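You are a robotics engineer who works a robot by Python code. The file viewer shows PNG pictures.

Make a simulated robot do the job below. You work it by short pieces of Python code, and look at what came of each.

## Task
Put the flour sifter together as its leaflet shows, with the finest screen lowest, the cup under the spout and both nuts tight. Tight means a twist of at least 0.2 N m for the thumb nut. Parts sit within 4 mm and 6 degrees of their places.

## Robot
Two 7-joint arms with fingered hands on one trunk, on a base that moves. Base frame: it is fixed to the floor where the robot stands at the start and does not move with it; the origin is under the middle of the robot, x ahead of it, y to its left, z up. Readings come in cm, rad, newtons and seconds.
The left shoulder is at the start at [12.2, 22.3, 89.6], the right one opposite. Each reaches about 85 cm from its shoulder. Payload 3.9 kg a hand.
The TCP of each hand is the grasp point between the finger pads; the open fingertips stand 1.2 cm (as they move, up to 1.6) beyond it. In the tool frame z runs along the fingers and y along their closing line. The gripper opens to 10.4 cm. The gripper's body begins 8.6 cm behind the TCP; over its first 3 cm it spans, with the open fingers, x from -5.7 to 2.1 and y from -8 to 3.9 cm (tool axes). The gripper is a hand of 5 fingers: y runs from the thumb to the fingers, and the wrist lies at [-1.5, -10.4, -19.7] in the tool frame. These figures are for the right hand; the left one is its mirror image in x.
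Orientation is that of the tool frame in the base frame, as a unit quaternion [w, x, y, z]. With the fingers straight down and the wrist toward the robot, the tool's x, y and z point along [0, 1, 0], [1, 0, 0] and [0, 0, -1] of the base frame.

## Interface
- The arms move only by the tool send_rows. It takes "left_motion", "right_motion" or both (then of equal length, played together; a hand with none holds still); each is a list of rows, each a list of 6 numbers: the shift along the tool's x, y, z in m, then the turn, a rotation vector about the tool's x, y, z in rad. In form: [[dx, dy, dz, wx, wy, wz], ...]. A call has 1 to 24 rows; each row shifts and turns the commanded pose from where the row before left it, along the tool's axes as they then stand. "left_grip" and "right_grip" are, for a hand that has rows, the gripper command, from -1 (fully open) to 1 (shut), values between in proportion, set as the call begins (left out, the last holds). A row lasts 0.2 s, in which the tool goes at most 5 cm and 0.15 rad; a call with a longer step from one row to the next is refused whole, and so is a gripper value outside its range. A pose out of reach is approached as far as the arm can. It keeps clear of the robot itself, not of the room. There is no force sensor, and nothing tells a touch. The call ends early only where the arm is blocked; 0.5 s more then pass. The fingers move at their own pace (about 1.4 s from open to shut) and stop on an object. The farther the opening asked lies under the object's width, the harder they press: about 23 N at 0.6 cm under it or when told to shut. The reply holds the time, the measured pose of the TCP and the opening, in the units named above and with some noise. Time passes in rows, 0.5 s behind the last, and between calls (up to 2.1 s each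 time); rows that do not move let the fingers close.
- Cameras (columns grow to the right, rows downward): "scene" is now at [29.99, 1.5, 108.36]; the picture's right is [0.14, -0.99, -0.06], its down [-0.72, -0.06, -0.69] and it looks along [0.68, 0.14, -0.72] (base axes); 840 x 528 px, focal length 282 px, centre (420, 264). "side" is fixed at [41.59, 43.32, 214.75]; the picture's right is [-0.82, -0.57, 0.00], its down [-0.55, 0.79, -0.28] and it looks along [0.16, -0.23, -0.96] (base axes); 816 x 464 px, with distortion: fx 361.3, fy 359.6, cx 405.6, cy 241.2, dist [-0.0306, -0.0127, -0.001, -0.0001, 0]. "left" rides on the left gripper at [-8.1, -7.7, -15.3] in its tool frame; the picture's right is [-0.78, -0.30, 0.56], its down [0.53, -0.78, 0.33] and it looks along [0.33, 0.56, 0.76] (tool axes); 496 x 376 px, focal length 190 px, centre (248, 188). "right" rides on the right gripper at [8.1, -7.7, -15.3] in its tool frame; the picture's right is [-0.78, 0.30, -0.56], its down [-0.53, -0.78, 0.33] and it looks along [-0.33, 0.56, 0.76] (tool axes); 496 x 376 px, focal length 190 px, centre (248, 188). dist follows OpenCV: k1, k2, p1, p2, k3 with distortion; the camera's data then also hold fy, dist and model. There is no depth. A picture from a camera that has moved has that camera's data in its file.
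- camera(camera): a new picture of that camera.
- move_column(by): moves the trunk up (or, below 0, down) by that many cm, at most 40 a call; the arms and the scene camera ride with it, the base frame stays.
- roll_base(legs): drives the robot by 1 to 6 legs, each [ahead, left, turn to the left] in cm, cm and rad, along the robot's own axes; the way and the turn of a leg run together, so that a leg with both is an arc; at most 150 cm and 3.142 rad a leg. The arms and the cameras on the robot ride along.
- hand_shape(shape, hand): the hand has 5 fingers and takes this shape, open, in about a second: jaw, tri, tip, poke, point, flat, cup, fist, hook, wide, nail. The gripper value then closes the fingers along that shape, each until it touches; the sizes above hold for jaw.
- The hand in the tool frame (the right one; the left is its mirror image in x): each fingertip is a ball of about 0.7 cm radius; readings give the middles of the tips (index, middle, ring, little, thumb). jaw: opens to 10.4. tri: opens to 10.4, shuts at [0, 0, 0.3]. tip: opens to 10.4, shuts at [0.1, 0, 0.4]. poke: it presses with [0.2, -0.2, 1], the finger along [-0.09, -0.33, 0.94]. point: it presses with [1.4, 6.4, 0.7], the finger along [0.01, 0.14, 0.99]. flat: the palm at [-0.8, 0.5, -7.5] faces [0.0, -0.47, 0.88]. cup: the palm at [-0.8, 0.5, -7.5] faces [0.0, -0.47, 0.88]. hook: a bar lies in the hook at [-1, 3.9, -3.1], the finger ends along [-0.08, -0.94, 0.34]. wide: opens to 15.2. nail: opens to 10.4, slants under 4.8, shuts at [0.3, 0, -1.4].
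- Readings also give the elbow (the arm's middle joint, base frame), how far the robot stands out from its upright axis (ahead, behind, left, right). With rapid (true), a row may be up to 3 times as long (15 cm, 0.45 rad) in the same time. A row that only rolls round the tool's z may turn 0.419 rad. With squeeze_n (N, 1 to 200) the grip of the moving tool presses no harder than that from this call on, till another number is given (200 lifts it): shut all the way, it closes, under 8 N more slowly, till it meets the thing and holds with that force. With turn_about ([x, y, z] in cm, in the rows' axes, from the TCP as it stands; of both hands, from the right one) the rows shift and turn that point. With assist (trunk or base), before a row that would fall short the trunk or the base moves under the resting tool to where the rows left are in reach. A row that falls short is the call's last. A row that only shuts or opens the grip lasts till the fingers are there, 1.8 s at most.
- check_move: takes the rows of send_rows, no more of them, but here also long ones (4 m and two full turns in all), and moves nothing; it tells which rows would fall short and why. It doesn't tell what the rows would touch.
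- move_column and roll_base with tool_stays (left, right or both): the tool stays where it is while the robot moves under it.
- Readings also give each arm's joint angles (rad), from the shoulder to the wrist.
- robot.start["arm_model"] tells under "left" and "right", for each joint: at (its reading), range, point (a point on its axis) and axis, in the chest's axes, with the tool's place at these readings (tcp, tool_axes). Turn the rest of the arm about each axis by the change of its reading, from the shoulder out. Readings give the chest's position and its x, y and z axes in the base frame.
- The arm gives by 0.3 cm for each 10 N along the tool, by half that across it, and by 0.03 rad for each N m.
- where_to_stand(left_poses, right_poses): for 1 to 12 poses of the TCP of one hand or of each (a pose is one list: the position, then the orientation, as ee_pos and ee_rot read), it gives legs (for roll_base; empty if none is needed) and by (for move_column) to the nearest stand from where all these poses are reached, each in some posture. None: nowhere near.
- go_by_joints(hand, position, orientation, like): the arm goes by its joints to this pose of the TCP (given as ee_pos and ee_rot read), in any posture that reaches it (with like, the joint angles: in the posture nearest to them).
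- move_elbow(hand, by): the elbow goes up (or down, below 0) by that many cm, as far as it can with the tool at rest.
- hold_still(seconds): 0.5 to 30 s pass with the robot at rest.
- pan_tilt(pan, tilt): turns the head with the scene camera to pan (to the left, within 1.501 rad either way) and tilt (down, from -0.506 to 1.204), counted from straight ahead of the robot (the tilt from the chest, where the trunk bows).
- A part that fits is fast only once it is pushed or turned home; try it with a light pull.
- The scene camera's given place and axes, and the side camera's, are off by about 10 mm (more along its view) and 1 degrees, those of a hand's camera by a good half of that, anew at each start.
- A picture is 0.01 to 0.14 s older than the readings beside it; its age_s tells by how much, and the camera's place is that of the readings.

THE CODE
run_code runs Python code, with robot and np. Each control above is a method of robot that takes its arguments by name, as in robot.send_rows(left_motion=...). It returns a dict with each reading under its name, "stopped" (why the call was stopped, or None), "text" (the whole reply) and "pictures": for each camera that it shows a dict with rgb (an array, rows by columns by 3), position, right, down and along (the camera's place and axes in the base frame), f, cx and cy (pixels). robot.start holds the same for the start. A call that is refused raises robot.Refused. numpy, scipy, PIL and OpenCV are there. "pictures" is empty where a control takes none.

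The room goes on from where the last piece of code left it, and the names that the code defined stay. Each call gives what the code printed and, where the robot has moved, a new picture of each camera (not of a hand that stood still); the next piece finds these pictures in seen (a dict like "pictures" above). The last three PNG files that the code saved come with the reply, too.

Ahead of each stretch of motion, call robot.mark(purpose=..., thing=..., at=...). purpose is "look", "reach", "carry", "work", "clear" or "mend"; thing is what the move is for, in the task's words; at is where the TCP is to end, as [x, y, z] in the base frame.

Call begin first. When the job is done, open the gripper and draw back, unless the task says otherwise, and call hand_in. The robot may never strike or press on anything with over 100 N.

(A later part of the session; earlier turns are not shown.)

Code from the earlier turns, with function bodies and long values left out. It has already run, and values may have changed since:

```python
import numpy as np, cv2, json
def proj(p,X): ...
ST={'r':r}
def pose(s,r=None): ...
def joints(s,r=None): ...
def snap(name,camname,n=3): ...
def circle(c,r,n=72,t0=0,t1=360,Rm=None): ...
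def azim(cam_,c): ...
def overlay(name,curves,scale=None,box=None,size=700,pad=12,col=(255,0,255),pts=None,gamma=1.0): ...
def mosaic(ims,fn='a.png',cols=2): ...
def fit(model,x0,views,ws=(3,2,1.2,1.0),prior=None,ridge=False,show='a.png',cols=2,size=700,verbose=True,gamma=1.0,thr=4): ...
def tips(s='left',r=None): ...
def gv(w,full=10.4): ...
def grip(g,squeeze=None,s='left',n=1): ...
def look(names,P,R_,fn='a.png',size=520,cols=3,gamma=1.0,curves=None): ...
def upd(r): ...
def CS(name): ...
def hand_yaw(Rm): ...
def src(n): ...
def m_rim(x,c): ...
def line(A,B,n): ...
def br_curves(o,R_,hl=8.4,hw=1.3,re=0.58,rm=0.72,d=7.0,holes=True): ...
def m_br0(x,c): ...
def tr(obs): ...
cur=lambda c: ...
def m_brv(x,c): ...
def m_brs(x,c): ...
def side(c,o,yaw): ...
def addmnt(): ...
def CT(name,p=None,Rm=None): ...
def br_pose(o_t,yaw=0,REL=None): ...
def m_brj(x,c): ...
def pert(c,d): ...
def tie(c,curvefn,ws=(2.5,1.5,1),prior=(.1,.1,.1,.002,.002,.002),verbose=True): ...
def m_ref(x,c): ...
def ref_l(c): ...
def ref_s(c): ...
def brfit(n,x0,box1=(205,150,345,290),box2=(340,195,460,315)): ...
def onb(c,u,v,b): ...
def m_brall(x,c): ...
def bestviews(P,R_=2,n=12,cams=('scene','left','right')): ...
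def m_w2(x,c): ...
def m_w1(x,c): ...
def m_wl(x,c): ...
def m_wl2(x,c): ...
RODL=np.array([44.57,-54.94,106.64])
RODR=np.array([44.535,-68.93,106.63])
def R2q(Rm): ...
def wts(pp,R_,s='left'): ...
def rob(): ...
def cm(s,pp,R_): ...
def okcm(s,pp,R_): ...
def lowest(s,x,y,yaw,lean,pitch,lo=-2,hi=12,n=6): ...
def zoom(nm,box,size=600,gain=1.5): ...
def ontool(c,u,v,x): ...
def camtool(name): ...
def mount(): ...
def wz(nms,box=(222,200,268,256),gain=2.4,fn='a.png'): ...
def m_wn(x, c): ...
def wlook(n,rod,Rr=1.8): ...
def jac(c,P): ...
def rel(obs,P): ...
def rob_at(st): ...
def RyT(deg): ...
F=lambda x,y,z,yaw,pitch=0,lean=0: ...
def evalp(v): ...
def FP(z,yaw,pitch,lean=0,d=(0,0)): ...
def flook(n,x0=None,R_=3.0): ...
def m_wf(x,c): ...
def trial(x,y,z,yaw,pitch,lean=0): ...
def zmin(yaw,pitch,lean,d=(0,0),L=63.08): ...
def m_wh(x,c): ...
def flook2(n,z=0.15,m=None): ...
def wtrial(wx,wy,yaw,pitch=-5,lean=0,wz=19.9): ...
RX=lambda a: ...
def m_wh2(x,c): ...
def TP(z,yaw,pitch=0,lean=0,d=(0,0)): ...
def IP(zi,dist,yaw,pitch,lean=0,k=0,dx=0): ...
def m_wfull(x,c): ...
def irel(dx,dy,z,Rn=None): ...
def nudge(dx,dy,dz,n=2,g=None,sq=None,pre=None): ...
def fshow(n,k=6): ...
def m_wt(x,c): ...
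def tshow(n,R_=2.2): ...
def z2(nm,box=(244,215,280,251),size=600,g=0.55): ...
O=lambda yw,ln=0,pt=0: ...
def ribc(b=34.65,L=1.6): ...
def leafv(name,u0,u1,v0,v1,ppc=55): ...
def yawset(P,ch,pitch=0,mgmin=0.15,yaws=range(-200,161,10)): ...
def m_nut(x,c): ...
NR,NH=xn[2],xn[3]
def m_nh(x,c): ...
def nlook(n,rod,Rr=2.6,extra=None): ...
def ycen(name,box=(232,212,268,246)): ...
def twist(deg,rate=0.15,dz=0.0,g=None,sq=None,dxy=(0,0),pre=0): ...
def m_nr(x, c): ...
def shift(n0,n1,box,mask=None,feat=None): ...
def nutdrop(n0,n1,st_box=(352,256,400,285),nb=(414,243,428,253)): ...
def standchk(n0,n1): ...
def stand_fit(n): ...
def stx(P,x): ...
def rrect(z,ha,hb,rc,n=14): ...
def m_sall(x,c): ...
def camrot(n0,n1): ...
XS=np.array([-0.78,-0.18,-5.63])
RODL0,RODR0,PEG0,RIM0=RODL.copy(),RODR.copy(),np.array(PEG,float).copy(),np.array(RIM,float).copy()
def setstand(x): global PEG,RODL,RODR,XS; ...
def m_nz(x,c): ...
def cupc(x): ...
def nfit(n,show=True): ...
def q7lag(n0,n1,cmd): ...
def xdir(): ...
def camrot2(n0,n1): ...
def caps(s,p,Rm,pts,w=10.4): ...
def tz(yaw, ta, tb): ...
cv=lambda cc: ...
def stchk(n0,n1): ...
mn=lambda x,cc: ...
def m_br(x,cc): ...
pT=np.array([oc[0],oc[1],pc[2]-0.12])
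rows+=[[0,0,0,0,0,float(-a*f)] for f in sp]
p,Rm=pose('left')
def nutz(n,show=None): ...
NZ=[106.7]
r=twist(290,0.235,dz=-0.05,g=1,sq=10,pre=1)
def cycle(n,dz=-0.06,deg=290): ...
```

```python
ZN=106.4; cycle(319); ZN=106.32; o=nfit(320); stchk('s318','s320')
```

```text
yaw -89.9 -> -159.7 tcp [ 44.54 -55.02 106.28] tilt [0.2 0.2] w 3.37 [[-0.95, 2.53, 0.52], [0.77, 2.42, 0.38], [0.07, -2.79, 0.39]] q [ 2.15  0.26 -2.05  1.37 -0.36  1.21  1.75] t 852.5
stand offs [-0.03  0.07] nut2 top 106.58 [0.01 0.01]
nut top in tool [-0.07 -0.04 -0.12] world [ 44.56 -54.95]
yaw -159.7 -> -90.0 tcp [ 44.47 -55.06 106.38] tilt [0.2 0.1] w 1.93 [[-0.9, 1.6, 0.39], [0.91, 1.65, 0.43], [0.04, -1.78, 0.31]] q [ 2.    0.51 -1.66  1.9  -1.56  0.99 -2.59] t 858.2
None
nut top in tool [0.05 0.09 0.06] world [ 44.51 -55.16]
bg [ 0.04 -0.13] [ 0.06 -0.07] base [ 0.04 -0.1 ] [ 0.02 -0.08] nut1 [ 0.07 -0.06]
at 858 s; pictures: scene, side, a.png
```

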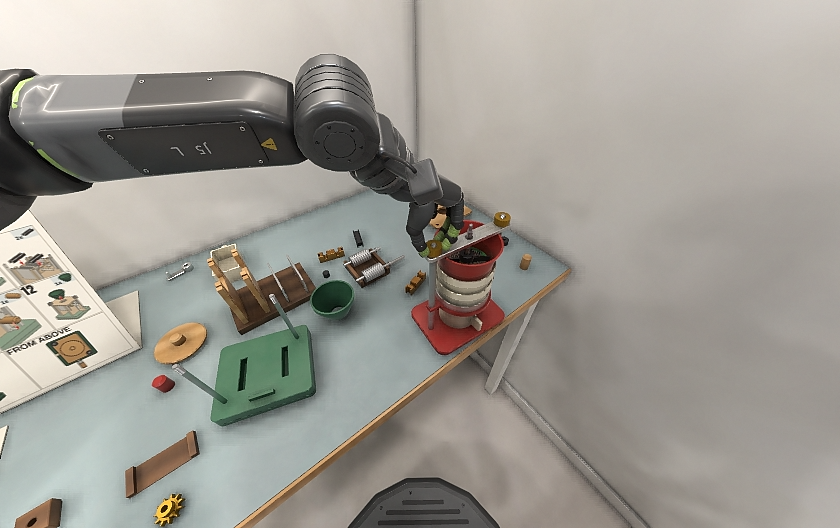

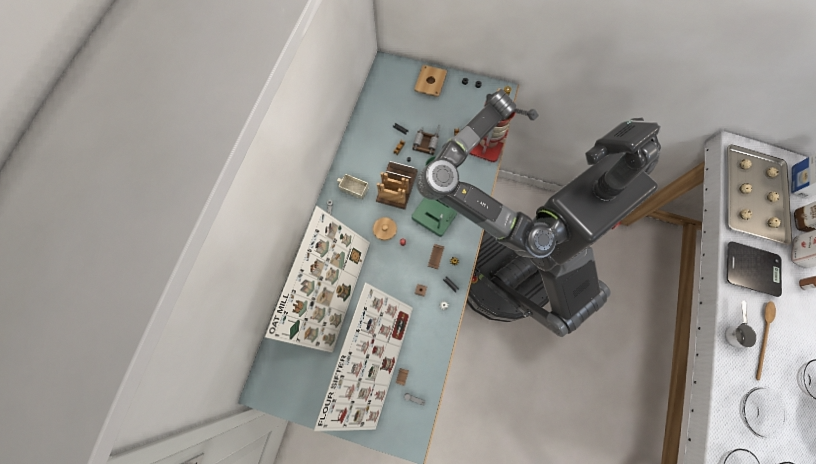

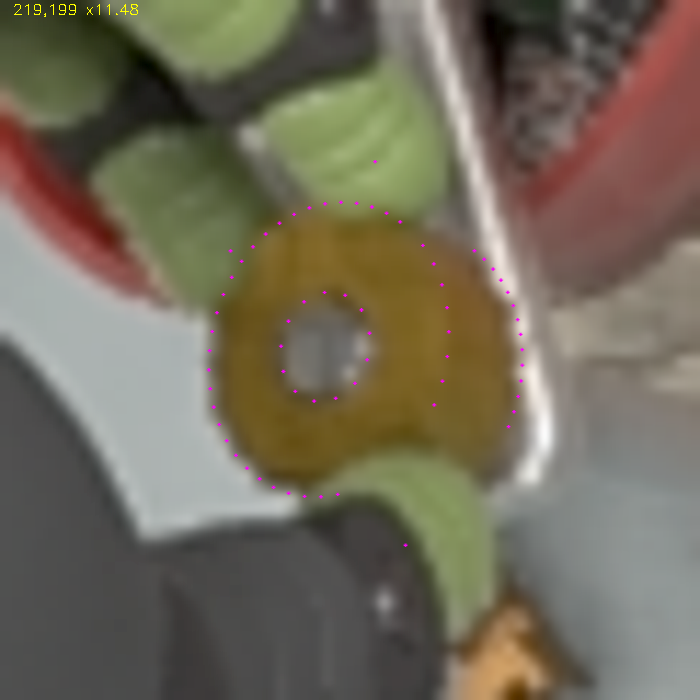

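```python
ZN=106.32; cycle(321,dz=-0.1); ZN=106.22; o=nfit(322); stchk('s320','s322')
```

```text
yaw -90.0 -> -159.9 tcp [ 44.66 -54.97 106.33] tilt [0.2 0.4] w 3.6 [[-0.8, 2.52, 0.33], [0.97, 2.5, 0.37], [0.07, -2.64, 0.32]] q [ 2.15  0.25 -2.06  1.36 -0.34  1.21  1.74] t 863.7
stand offs [-0.03  0.07] nut2 top 106.46 [0.01 0.02]
nut top in tool [-0.07  0.05  0.01] world [ 44.58 -54.92]
yaw -159.9 -> -90.0 tcp [ 44.52 -54.91 106.3 ] tilt [ 0.3 -0.1] w 2.02 [[-0.93, 1.68, 0.44], [0.99, 1.56, 0.44], [0.06, -1.76, 0.33]] q [ 1.95  0.51 -1.62  1.9  -1.59  1.02 -2.59] t 869.5
None
nut top in tool [-0.05  0.09  0.08] world [ 44.47 -55.  ]
bg [0.72 0.58] [-0.2  0.8] base [0.16 0.73] [-0.02  0.77] nut1 [0.01 1.29]
at 869 s; pictures: scene, side, a.png
```

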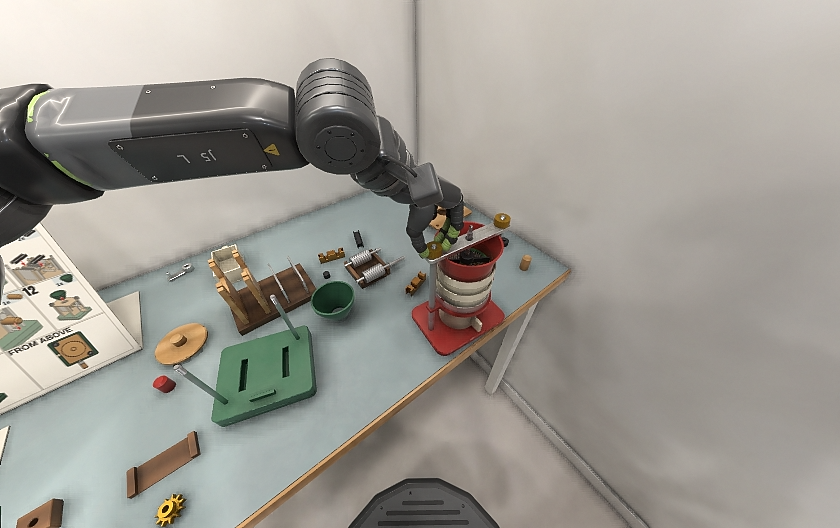

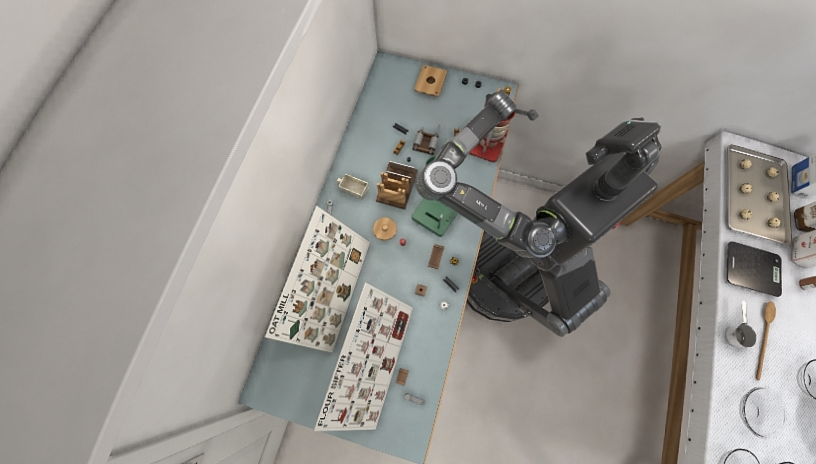

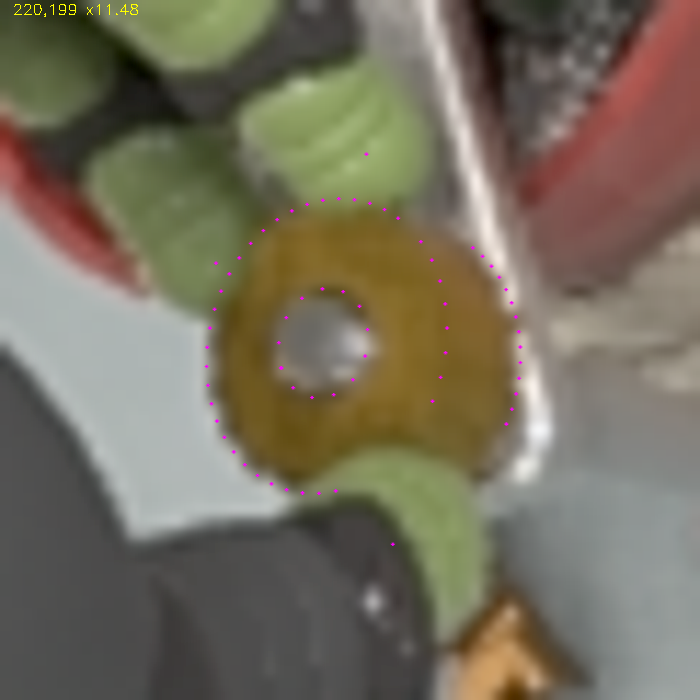

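```python
r=twist(-290,0.27,dz=-0.17,g=gv(3.6),pre=1); snap('s323','scene',12); nutz(323); ZN=106.22; o=nfit(323); p,Rm=pose('left'); e=Rm.T@(o-p)
if r['stopped'] is None and np.hypot(e[0],e[1])<0.3 and abs(hand_yaw(Rm)%360-200)<3:
    r=twist(130,0.235,dz=-0.03,g=1,sq=12,pre=1); ZN=106.17; o=nfit(324); stchk('s323','s324')
```

```text
yaw -90.0 -> -159.8 tcp [ 44.52 -55.08 106.28] tilt [-0.1  0.2] w 3.63 [[-0.85, 2.45, 0.48], [0.92, 2.54, 0.33], [0.06, -2.6, 0.33]] q [ 2.15  0.25 -2.07  1.36 -0.33  1.21  1.73] t 874.9
stand offs [-0.01  0.05] nut2 top 106.37 [0.01 0.02]
nut top in tool [-0.01  0.05  0.06] world [ 44.47 -55.09]
yaw -159.8 -> 70.1 tcp [ 44.53 -55.07 106.13] tilt [0.2 0.3] w 2.03 [[-0.76, 1.66, 0.37], [0.89, 1.48, 0.29], [-0.27, -1.84, 0.33]] q [ 2.17 -0.21 -2.04  1.11 -0.93  2.   -0.18] t 878.5
nut top in tool [-0.07  0.04 -0.04] world [ 44.61 -55.06]
bg [-0.68  0.05] [-0.32 -0.36] base [-0.73 -0.2 ] [-0.71 -0.27] nut1 [-0.95 -0.38]
at 879 s; pictures: scene, left, side, a.png
```

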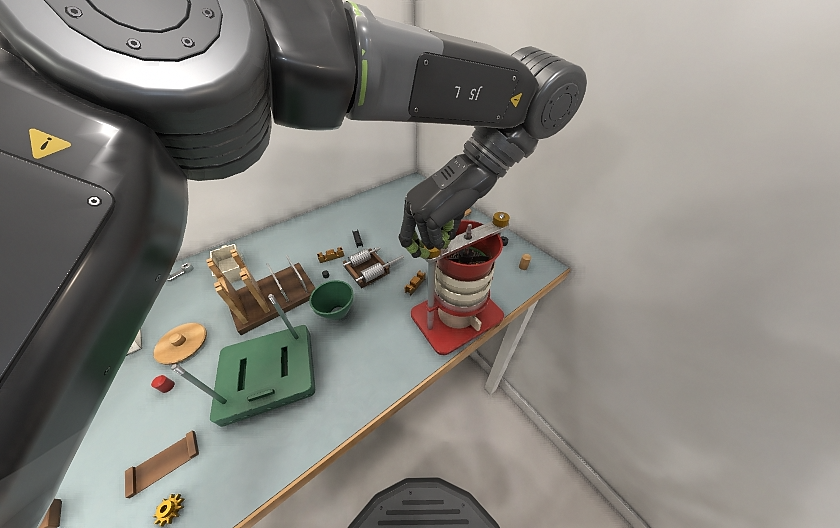

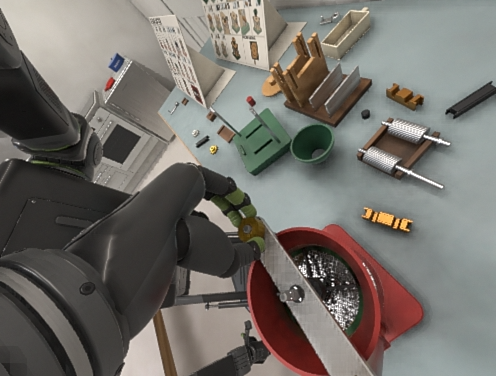

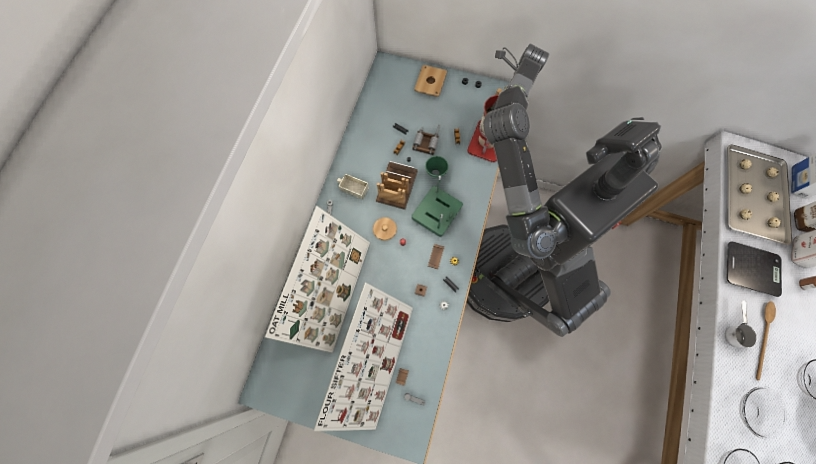

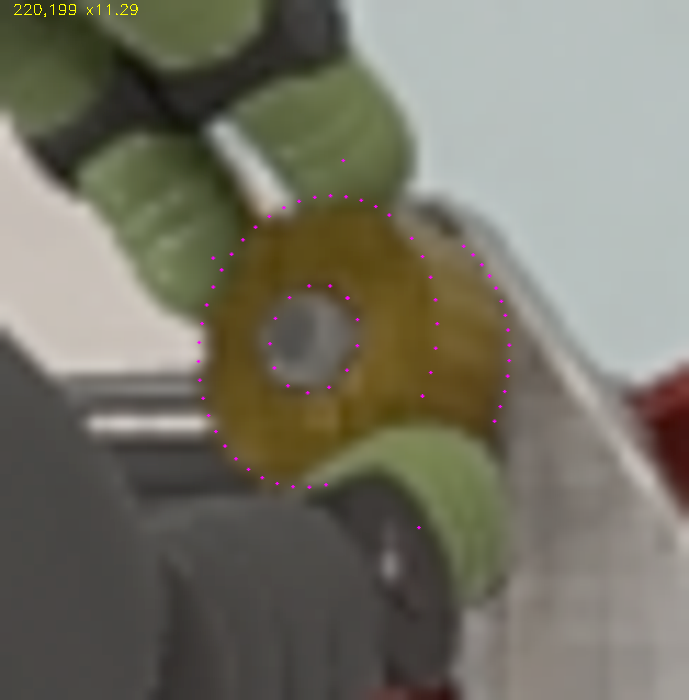

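```python
ycmd=hand_yaw(pose('left')[1])-0.2
r=twist(18,0.08,dxy=tuple(0.04*xdir()),g=1,sq=17,pre=1); ycmd-=18
o=nfit(325); stchk('s324','s325'); print(ST['r']['left_fingertips'],'cmd',round(ycmd,1))
```

```text
yaw 70.1 -> 52.4 tcp [ 44.55 -55.13 106.14] tilt [-0.   0.2] w 2.09 [[-0.96, 1.66, 0.34], [0.88, 1.6, 0.31], [-0.08, -1.64, 0.23]] q [ 2.12 -0.14 -1.88  1.26 -1.18  2.01 -0.34] t 880.2
nut top in tool [-0.02  0.06 -0.03] world [ 44.6 -55.1]
bg [-0.05 -0.04] [ 0.15 -0.03] base [ 0.11 -0.05] [ 0.16 -0.08] nut1 [ 0.28 -0.07]
[[-0.96, 1.66, 0.34], [0.88, 1.6, 0.31], [2.51, -0.37, -6.57], [3.73, -0.53, -7.01], [-0.08, -1.64, 0.23]] cmd 51.9
at 880 s; pictures: scene, left, side, a.png
```

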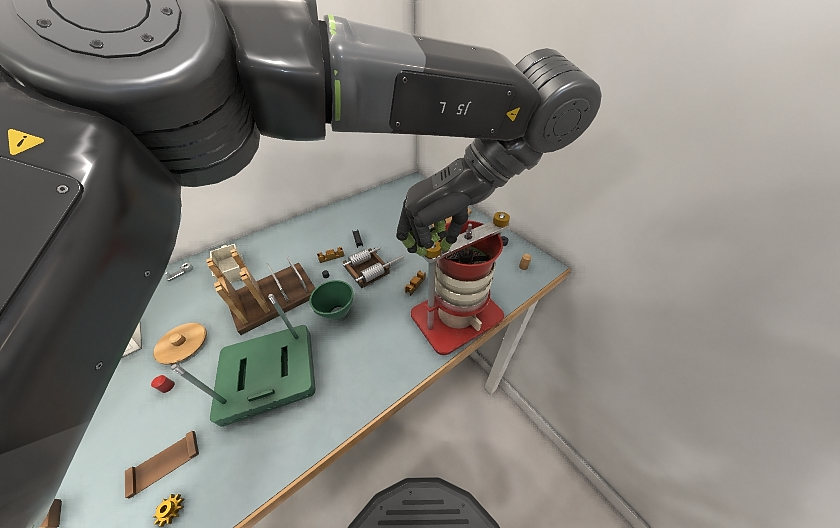

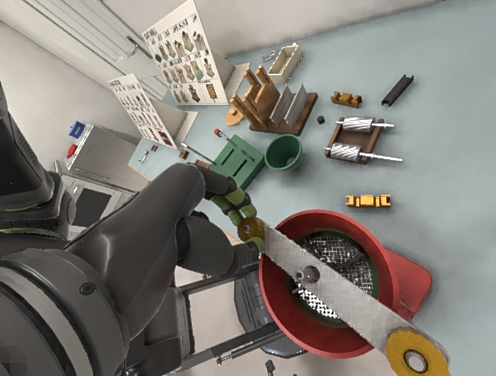

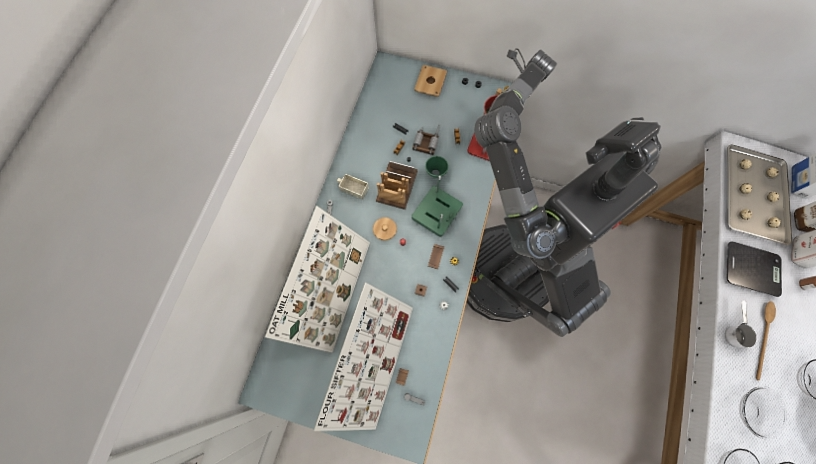

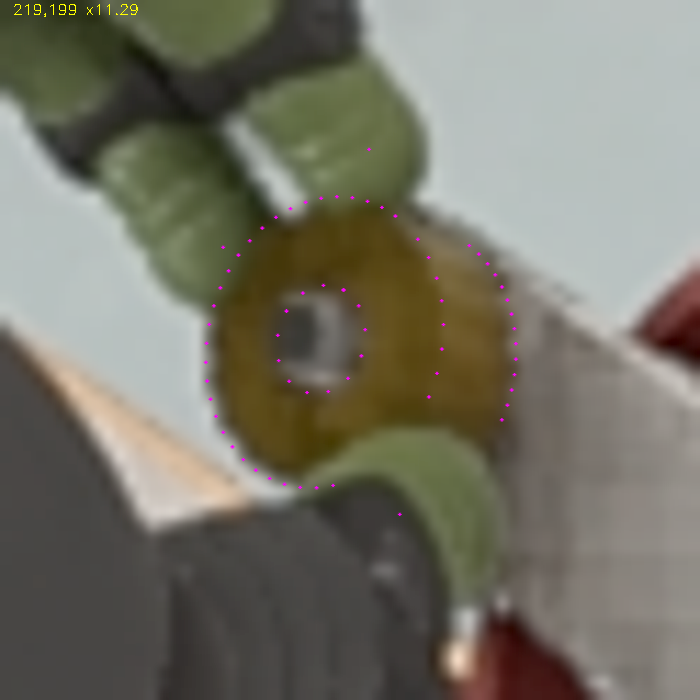

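```python
r=twist(14,0.08,dxy=tuple(0.03*xdir())); ycmd-=14
o=nfit(326); stchk('s324','s326'); print(ST['r']['left_fingertips'],'cmd',round(ycmd,1))
```

```text
yaw 52.4 -> 38.3 tcp [ 44.64 -55.03 106.11] tilt [-0.1  0.3] w 2.11 [[-0.85, 1.55, 0.24], [1.01, 1.58, 0.32], [0.39, -1.7, 0.15]] q [ 2.09 -0.09 -1.79  1.39 -1.35  2.   -0.48] t 881.8
nut top in tool [-0.01  0.08 -0.06] world [ 44.71 -54.99]
bg [-0.03  0.25] [-0.02  0.24] base [0.04 0.32] [0.09 0.33] nut1 [0.1  0.38]
[[-0.85, 1.55, 0.24], [1.01, 1.58, 0.32], [2.51, -0.37, -6.57], [3.73, -0.53, -7.01], [0.39, -1.7, 0.15]] cmd 37.9
at 882 s; pictures: scene, left, side, a.png
```

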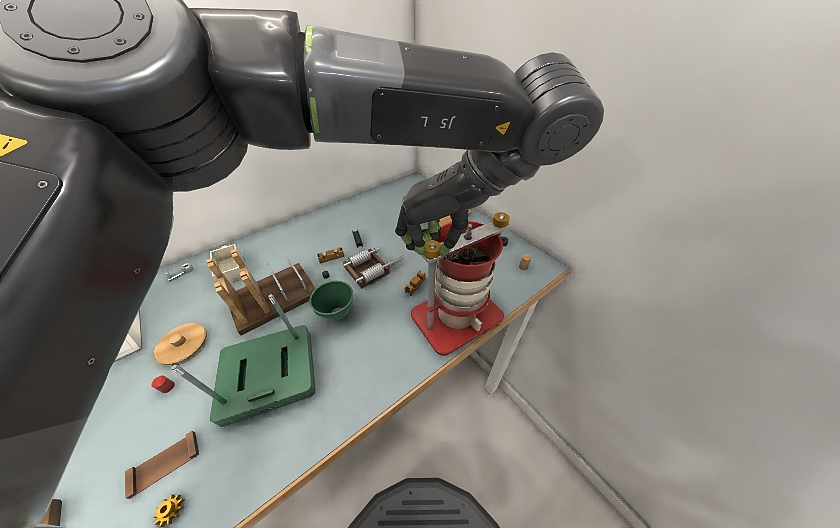

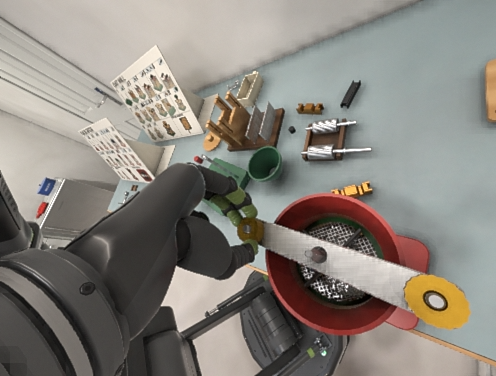

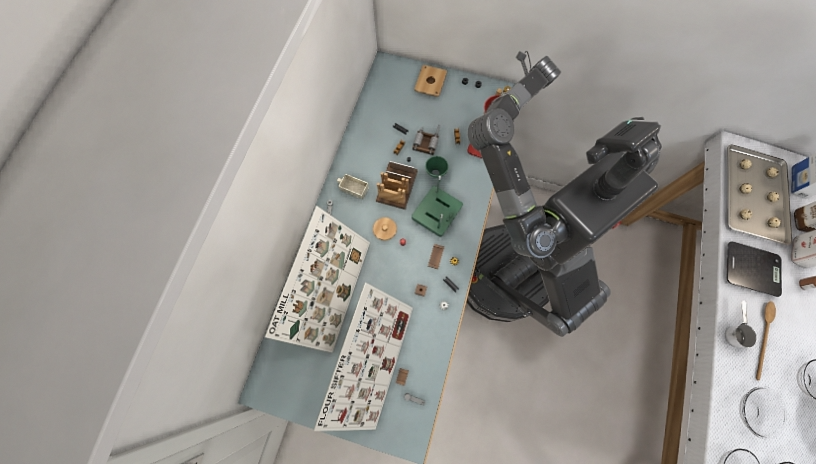

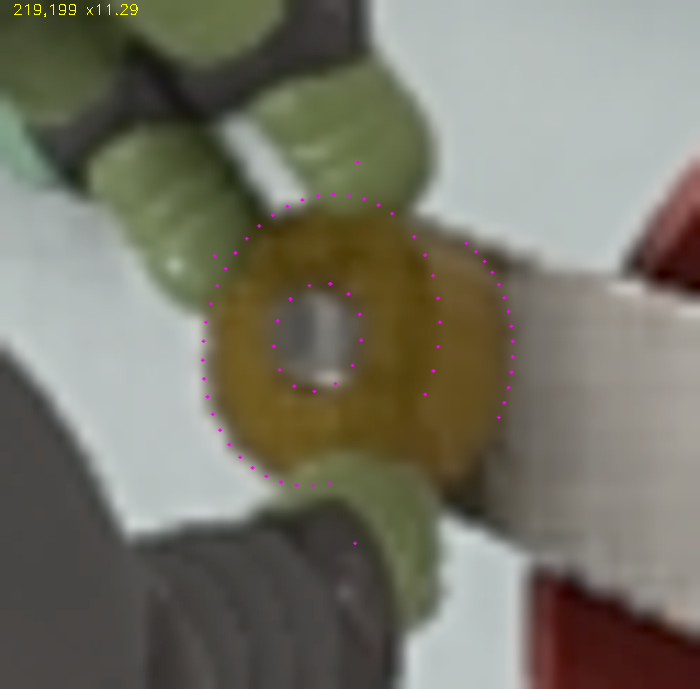

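```python
snap('l327','left',16); snap('s327','scene',12)
r=grip(gv(3.6),n=2)
o=nfit(328); snap('l329','left',16); stchk('s324','s328'); print(ST['r']['left_fingertips'],hand_yaw(pose('left')[1]),pose('left')[0].round(2),joints('left'))
camrot('l327','l329'); snap('s329','scene',16); nutz(329)
look(['s327','s329'],RODL-[0,0,0.5],3.5,size=700,cols=2,fn='b.png',gamma=0.8,curves=lambda c:[tips()[[0,1,4]]])
```

```text
width 3.41 [[-0.86, 2.46, 0.46], [0.86, 2.49, 0.36], [2.63, -0.63, -5.47], [3.67, -0.87, -6.21], [0.03, -2.64, 0.29]]
nut top in tool [-0.06  0.01  0.03] world [ 44.61 -55.08]
bg [0.29 0.11] [0.11 0.33] base [0.27 0.26] [0.34 0.32] nut1 [0.37 0.39]
[[-0.86, 2.46, 0.46], [0.86, 2.49, 0.36], [2.63, -0.63, -5.47], [3.67, -0.87, -6.21], [0.03, -2.64, 0.29]] 37.89116143615935 [ 44.57 -55.04 106.2 ] [ 2.091 -0.091 -1.794  1.393 -1.349  2.002 -0.487]
l327 l329 n [166  94] rot mrad (a,b,z) [ 2.  -4.  -6.7] +- [0.1 0.3 0.1] shift [-0.1   0.05 -0.01] res 0.09 | readings [ 1.  -3.1 -5.2] [-0.12  0.12  0.05]
stand offs [-0.03  0.08] nut2 top 106.36 [0.01 0.01]
at 883 s; pictures: scene, left, side, a.png, b.png
```

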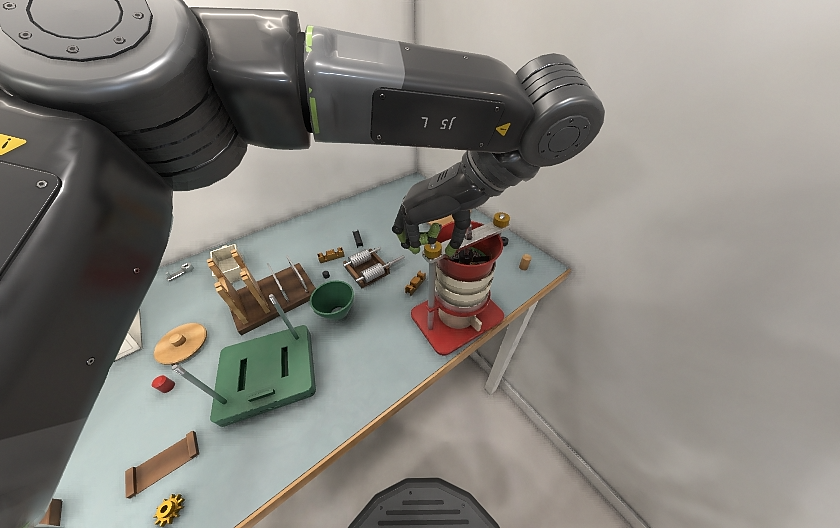

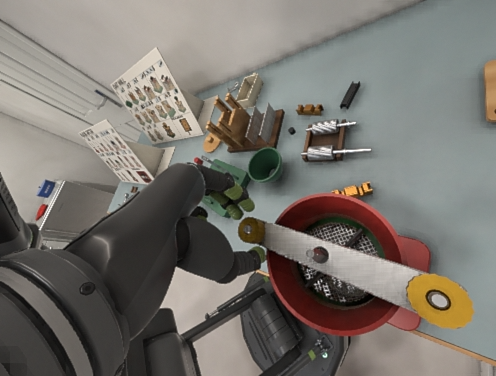

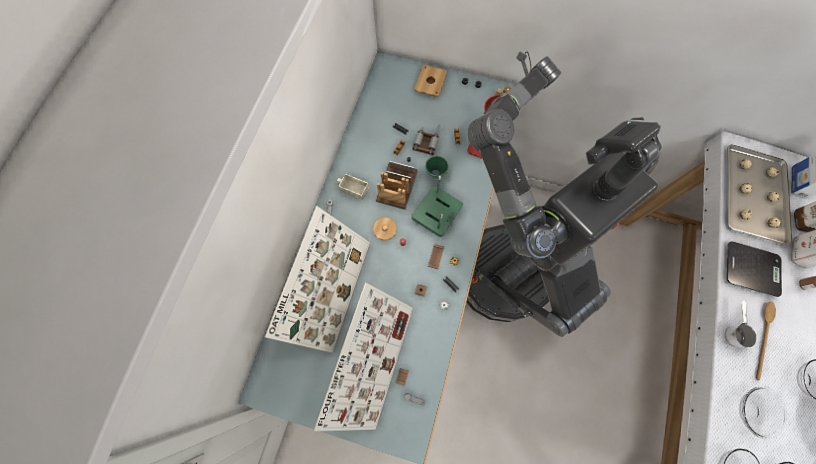

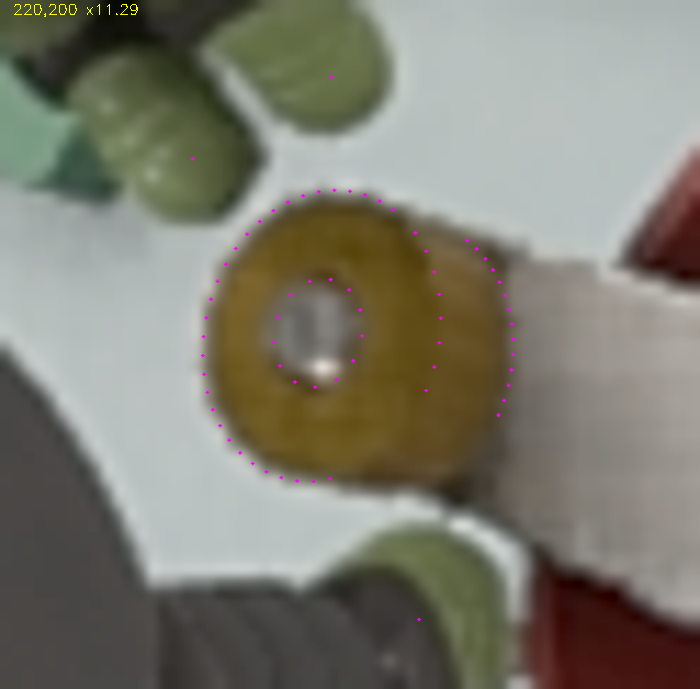

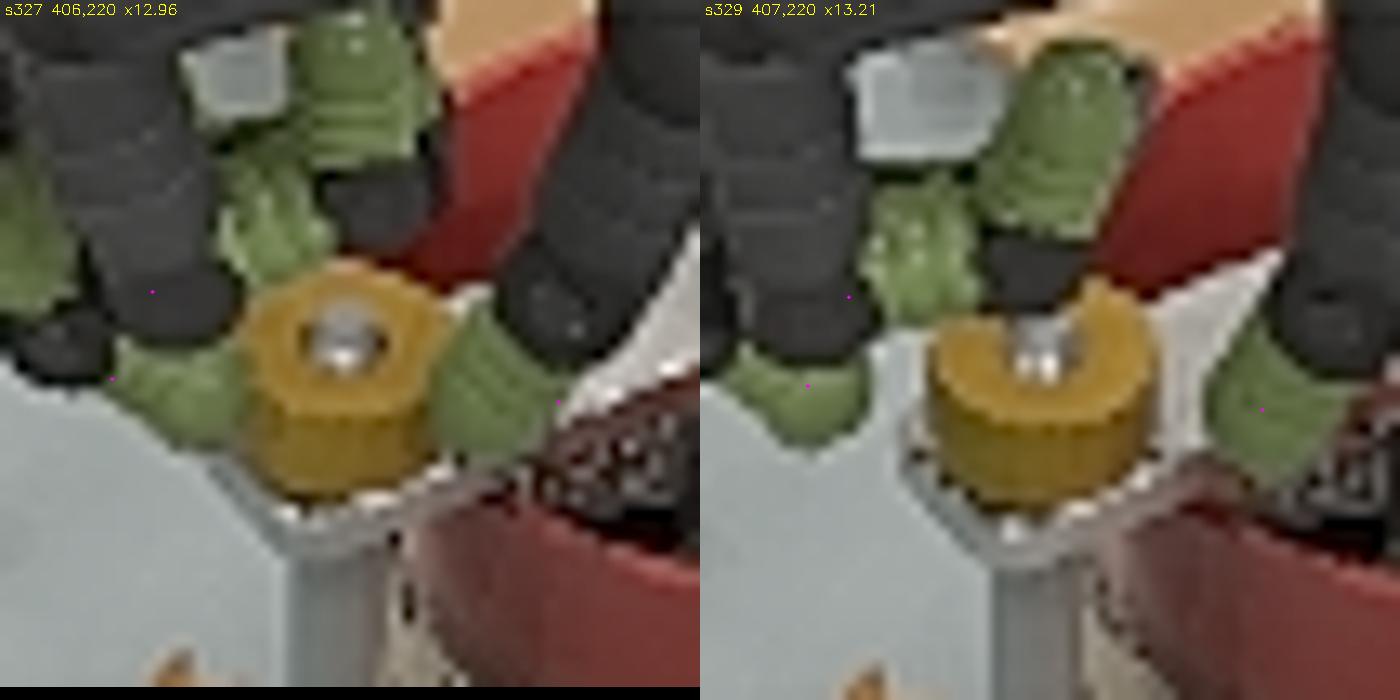

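```python
ims=[]
for n,P in (('s301',RODR),('s295',RODR),('s323',RODL),('s329',RODL),('s315',RODL),('s323',RODR)):
    cc=CS(n); u=proj(cc,P-[0,0,0.9]); h=2.4*cc['f']/((P-cc['position'])@cc['along'])
    ims.append(overlay(cc,[np.array([P,P])],box=(u[0]-h,u[1]-h,u[0]+h,u[1]+h),size=560,gamma=0.75)); v=cc['position']-P; print(n,np.degrees(np.arcsin(v[2]/np.linalg.norm(v))).round(1),np.degrees(np.arctan2(v[1],v[0])).round(1),np.linalg.norm(v).round(1))
mosaic(ims,'a.png',3)
ims=[]
for n in ('l297','l328','l301','l323'):
    ims.append(overlay(n,[np.zeros((2,3))],box=(228,206,276,254),size=600,gamma=0.75))
mosaic(ims,'b.png',2)
```

```text
s301 41.5 141.5 42.6
s295 41.3 141.5 42.2
s323 41.4 139.1 42.4
s329 41.4 139.3 42.4
s315 41.5 139.1 42.5
s323 34.0 123.1 50.1
at 883 s; pictures: a.png, b.png
```

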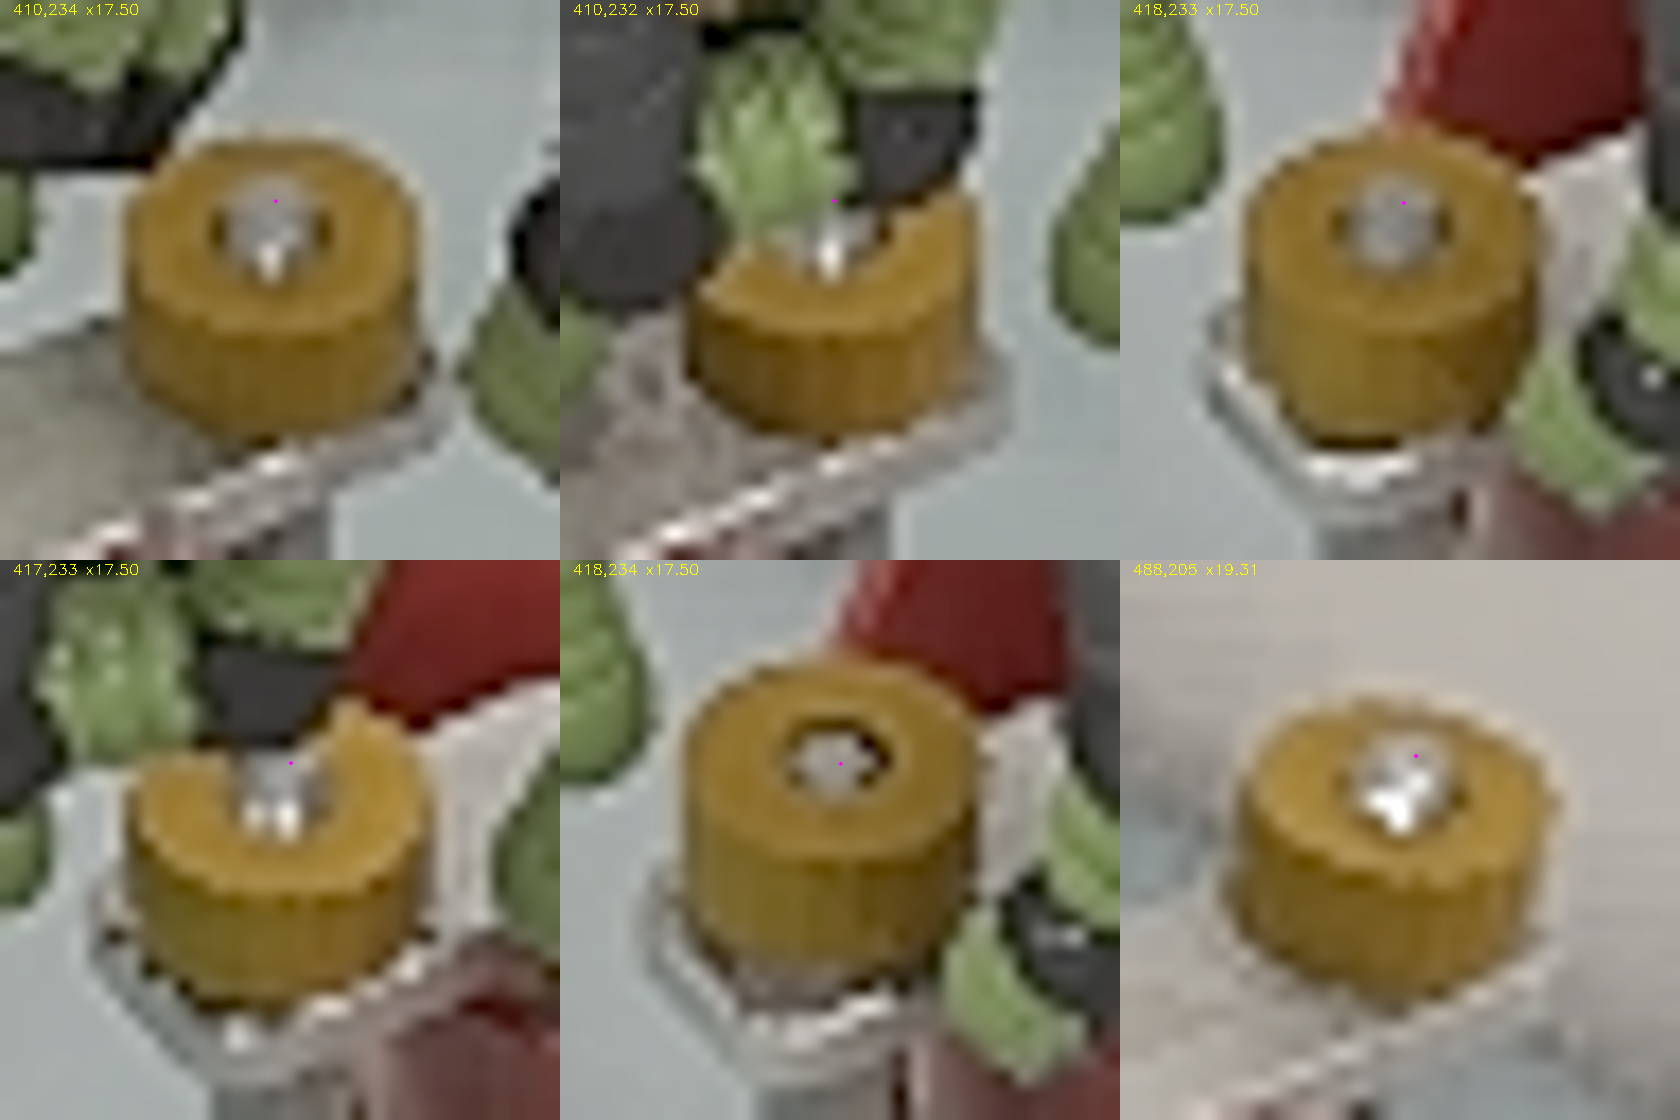

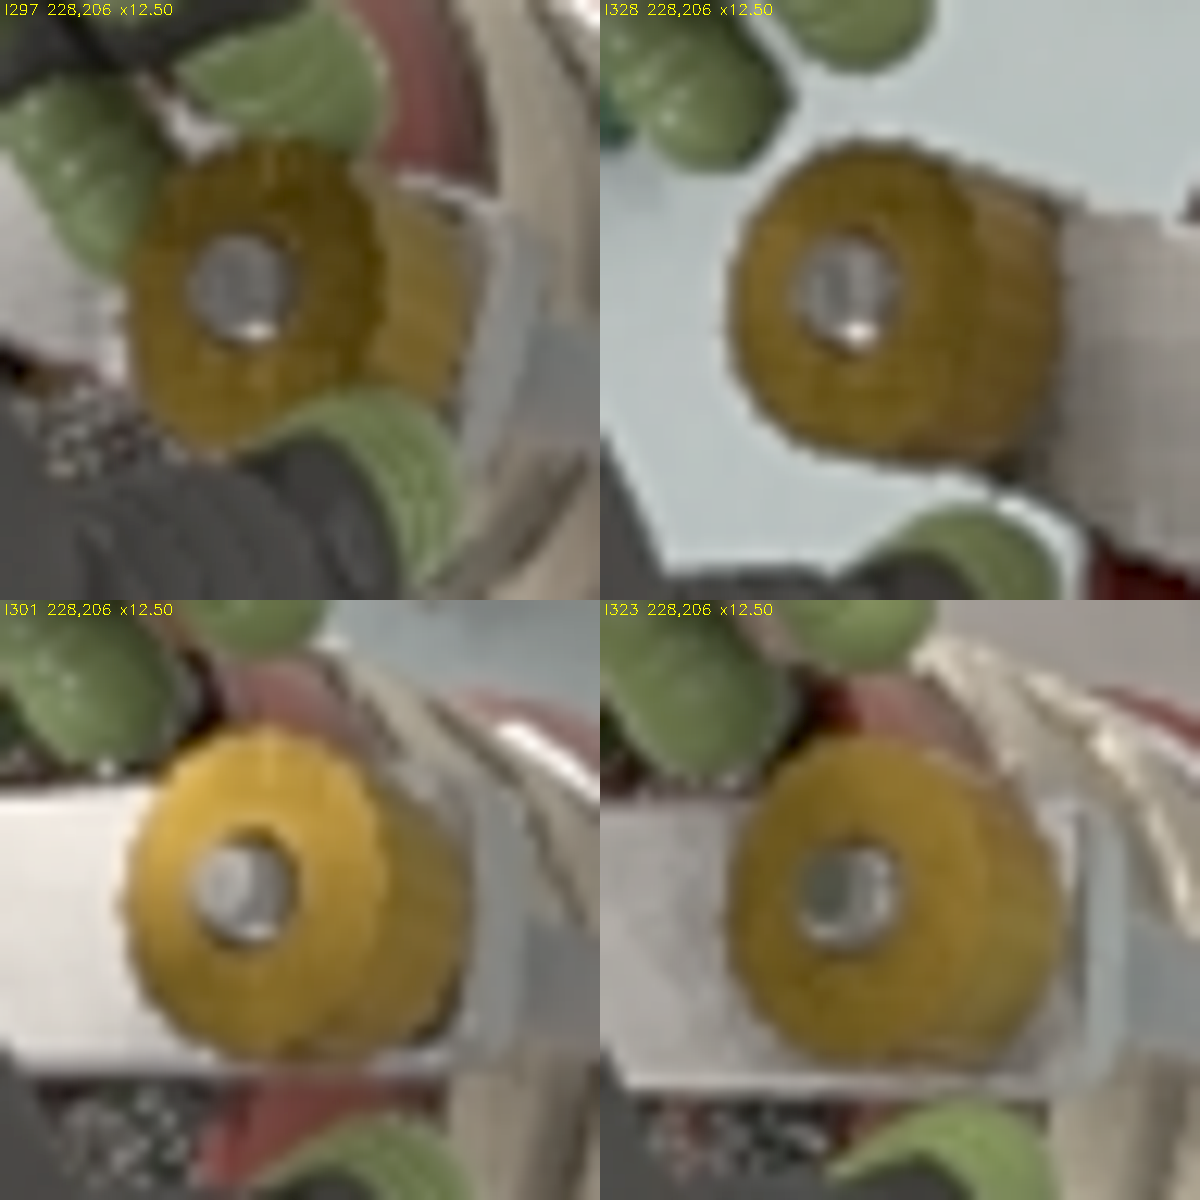

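```python
r=twist(8,0.1,dz=-0.15); ycmd=37.9-8
r=grip(1,17,n=1)
r=twist(14,0.08,dxy=tuple(0.04*xdir())); ycmd-=14
o=nfit(330); stchk('s328','s330'); print(ST['r']['left_fingertips'],'cmd',round(ycmd,1))
```

```text
yaw 37.9 -> 29.9 tcp [ 44.64 -54.96 106.1 ] tilt [0.2 0.1] w 3.42 [[-0.86, 2.46, 0.46], [0.86, 2.49, 0.36], [0.03, -2.64, 0.29]] q [ 2.1  -0.06 -1.78  1.47 -1.41  1.95 -0.58] t 884.5
width 1.65 [[-1.02, 1.65, 0.43], [0.85, 1.65, 0.43], [2.44, -0.72, -6.31], [3.55, -0.64, -6.82], [-0.03, -1.73, 0.25]]
yaw 29.9 -> 16.1 tcp [ 44.6  -54.93 106.09] tilt [0.2 0.2] w 1.61 [[-1.02, 1.65, 0.43], [0.87, 1.59, 0.43], [-0.34, -1.82, 0.33]] q [ 2.18 -0.02 -1.84  1.6  -1.44  1.8  -0.75] t 887.7
nut top in tool [-0.02  0.07 -0.08] world [ 44.67 -54.92]
bg [0.02 0.31] [-0.32  0.35] base [-0.21  0.45] [-0.33  0.38] nut1 [-0.36  0.53]
[[-1.02, 1.65, 0.43], [0.87, 1.59, 0.43], [2.56, -0.49, -6.64], [3.66, -0.54, -7.12], [-0.34, -1.82, 0.33]] cmd 15.9
at 888 s; pictures: scene, left, side, a.png
```

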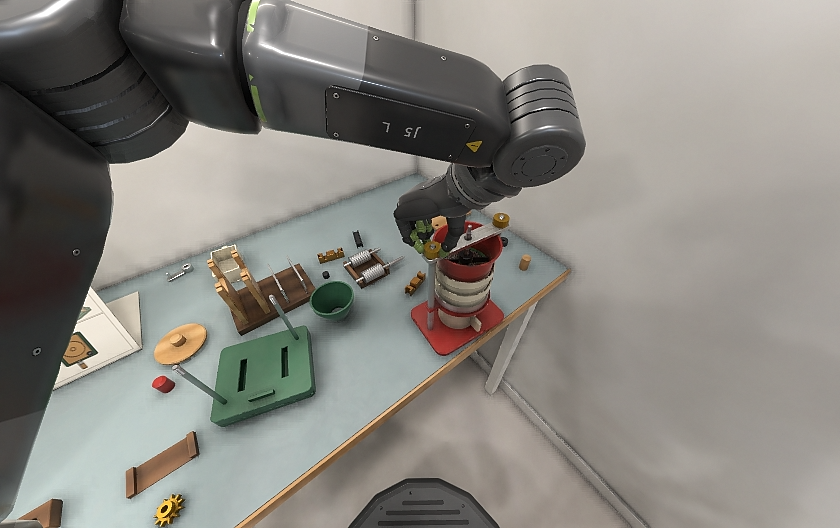

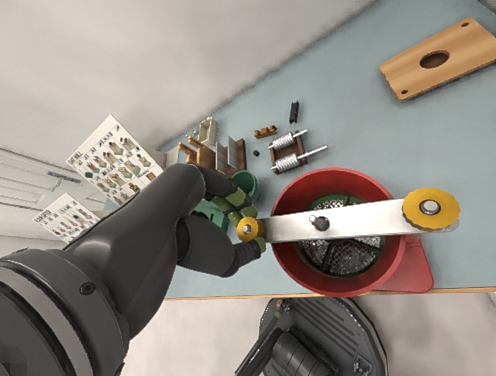

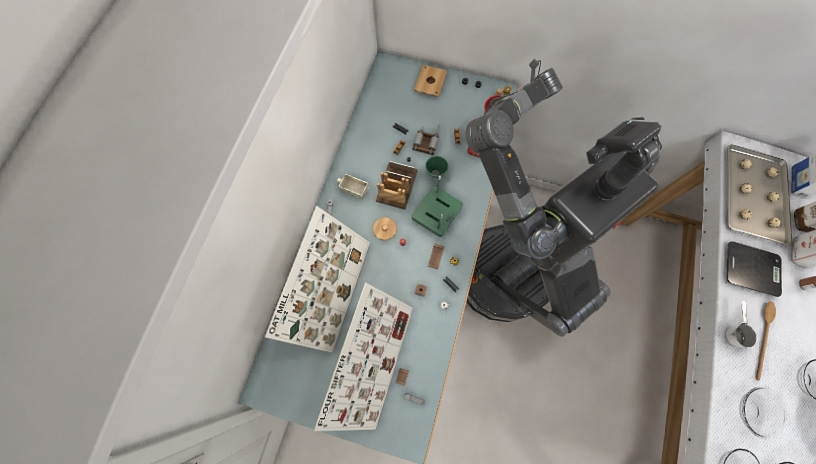

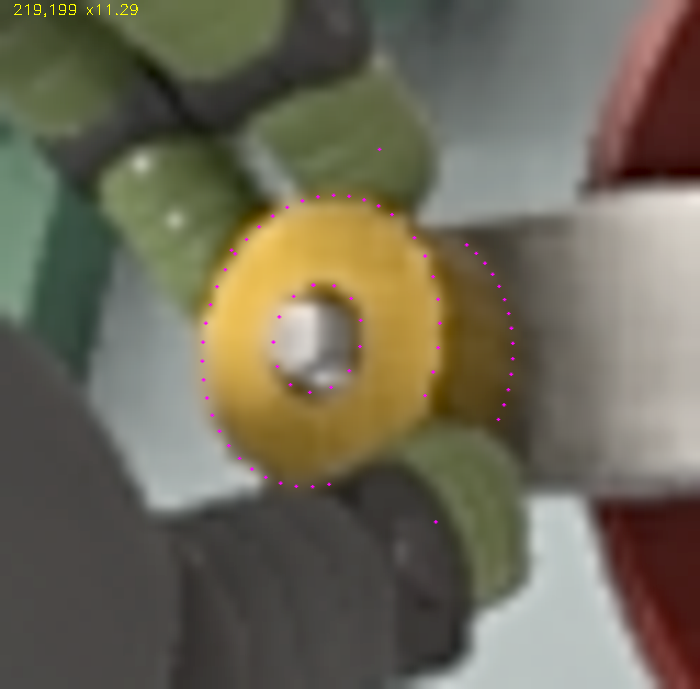

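```python
r=twist(10,0.08,dxy=tuple(0.06*xdir())); ycmd-=10
o=nfit(331); stchk('s328','s331'); print(ST['r']['left_fingertips'],'cmd',round(ycmd,1))
```

```text
yaw 16.1 -> 6.3 tcp [ 44.44 -54.65 105.99] tilt [0.2 0.3] w 1.6 [[-1.02, 1.65, 0.43], [0.93, 1.37, 0.42], [0.08, -1.82, 0.26]] q [ 2.18  0.03 -1.83  1.68 -1.51  1.74 -0.86] t 888.8
nut top in tool [-0.24  0.05 -0.18] world [ 44.51 -54.89]
bg [0.15 0.04] [-0.24  0.25] base [-0.12  0.24] [-0.19  0.19] nut1 [-0.25  0.36]
[[-1.02, 1.65, 0.43], [0.93, 1.37, 0.42], [2.56, -0.49, -6.64], [3.66, -0.54, -7.12], [0.08, -1.82, 0.26]] cmd 5.9
at 889 s; pictures: scene, left, side, a.png
```

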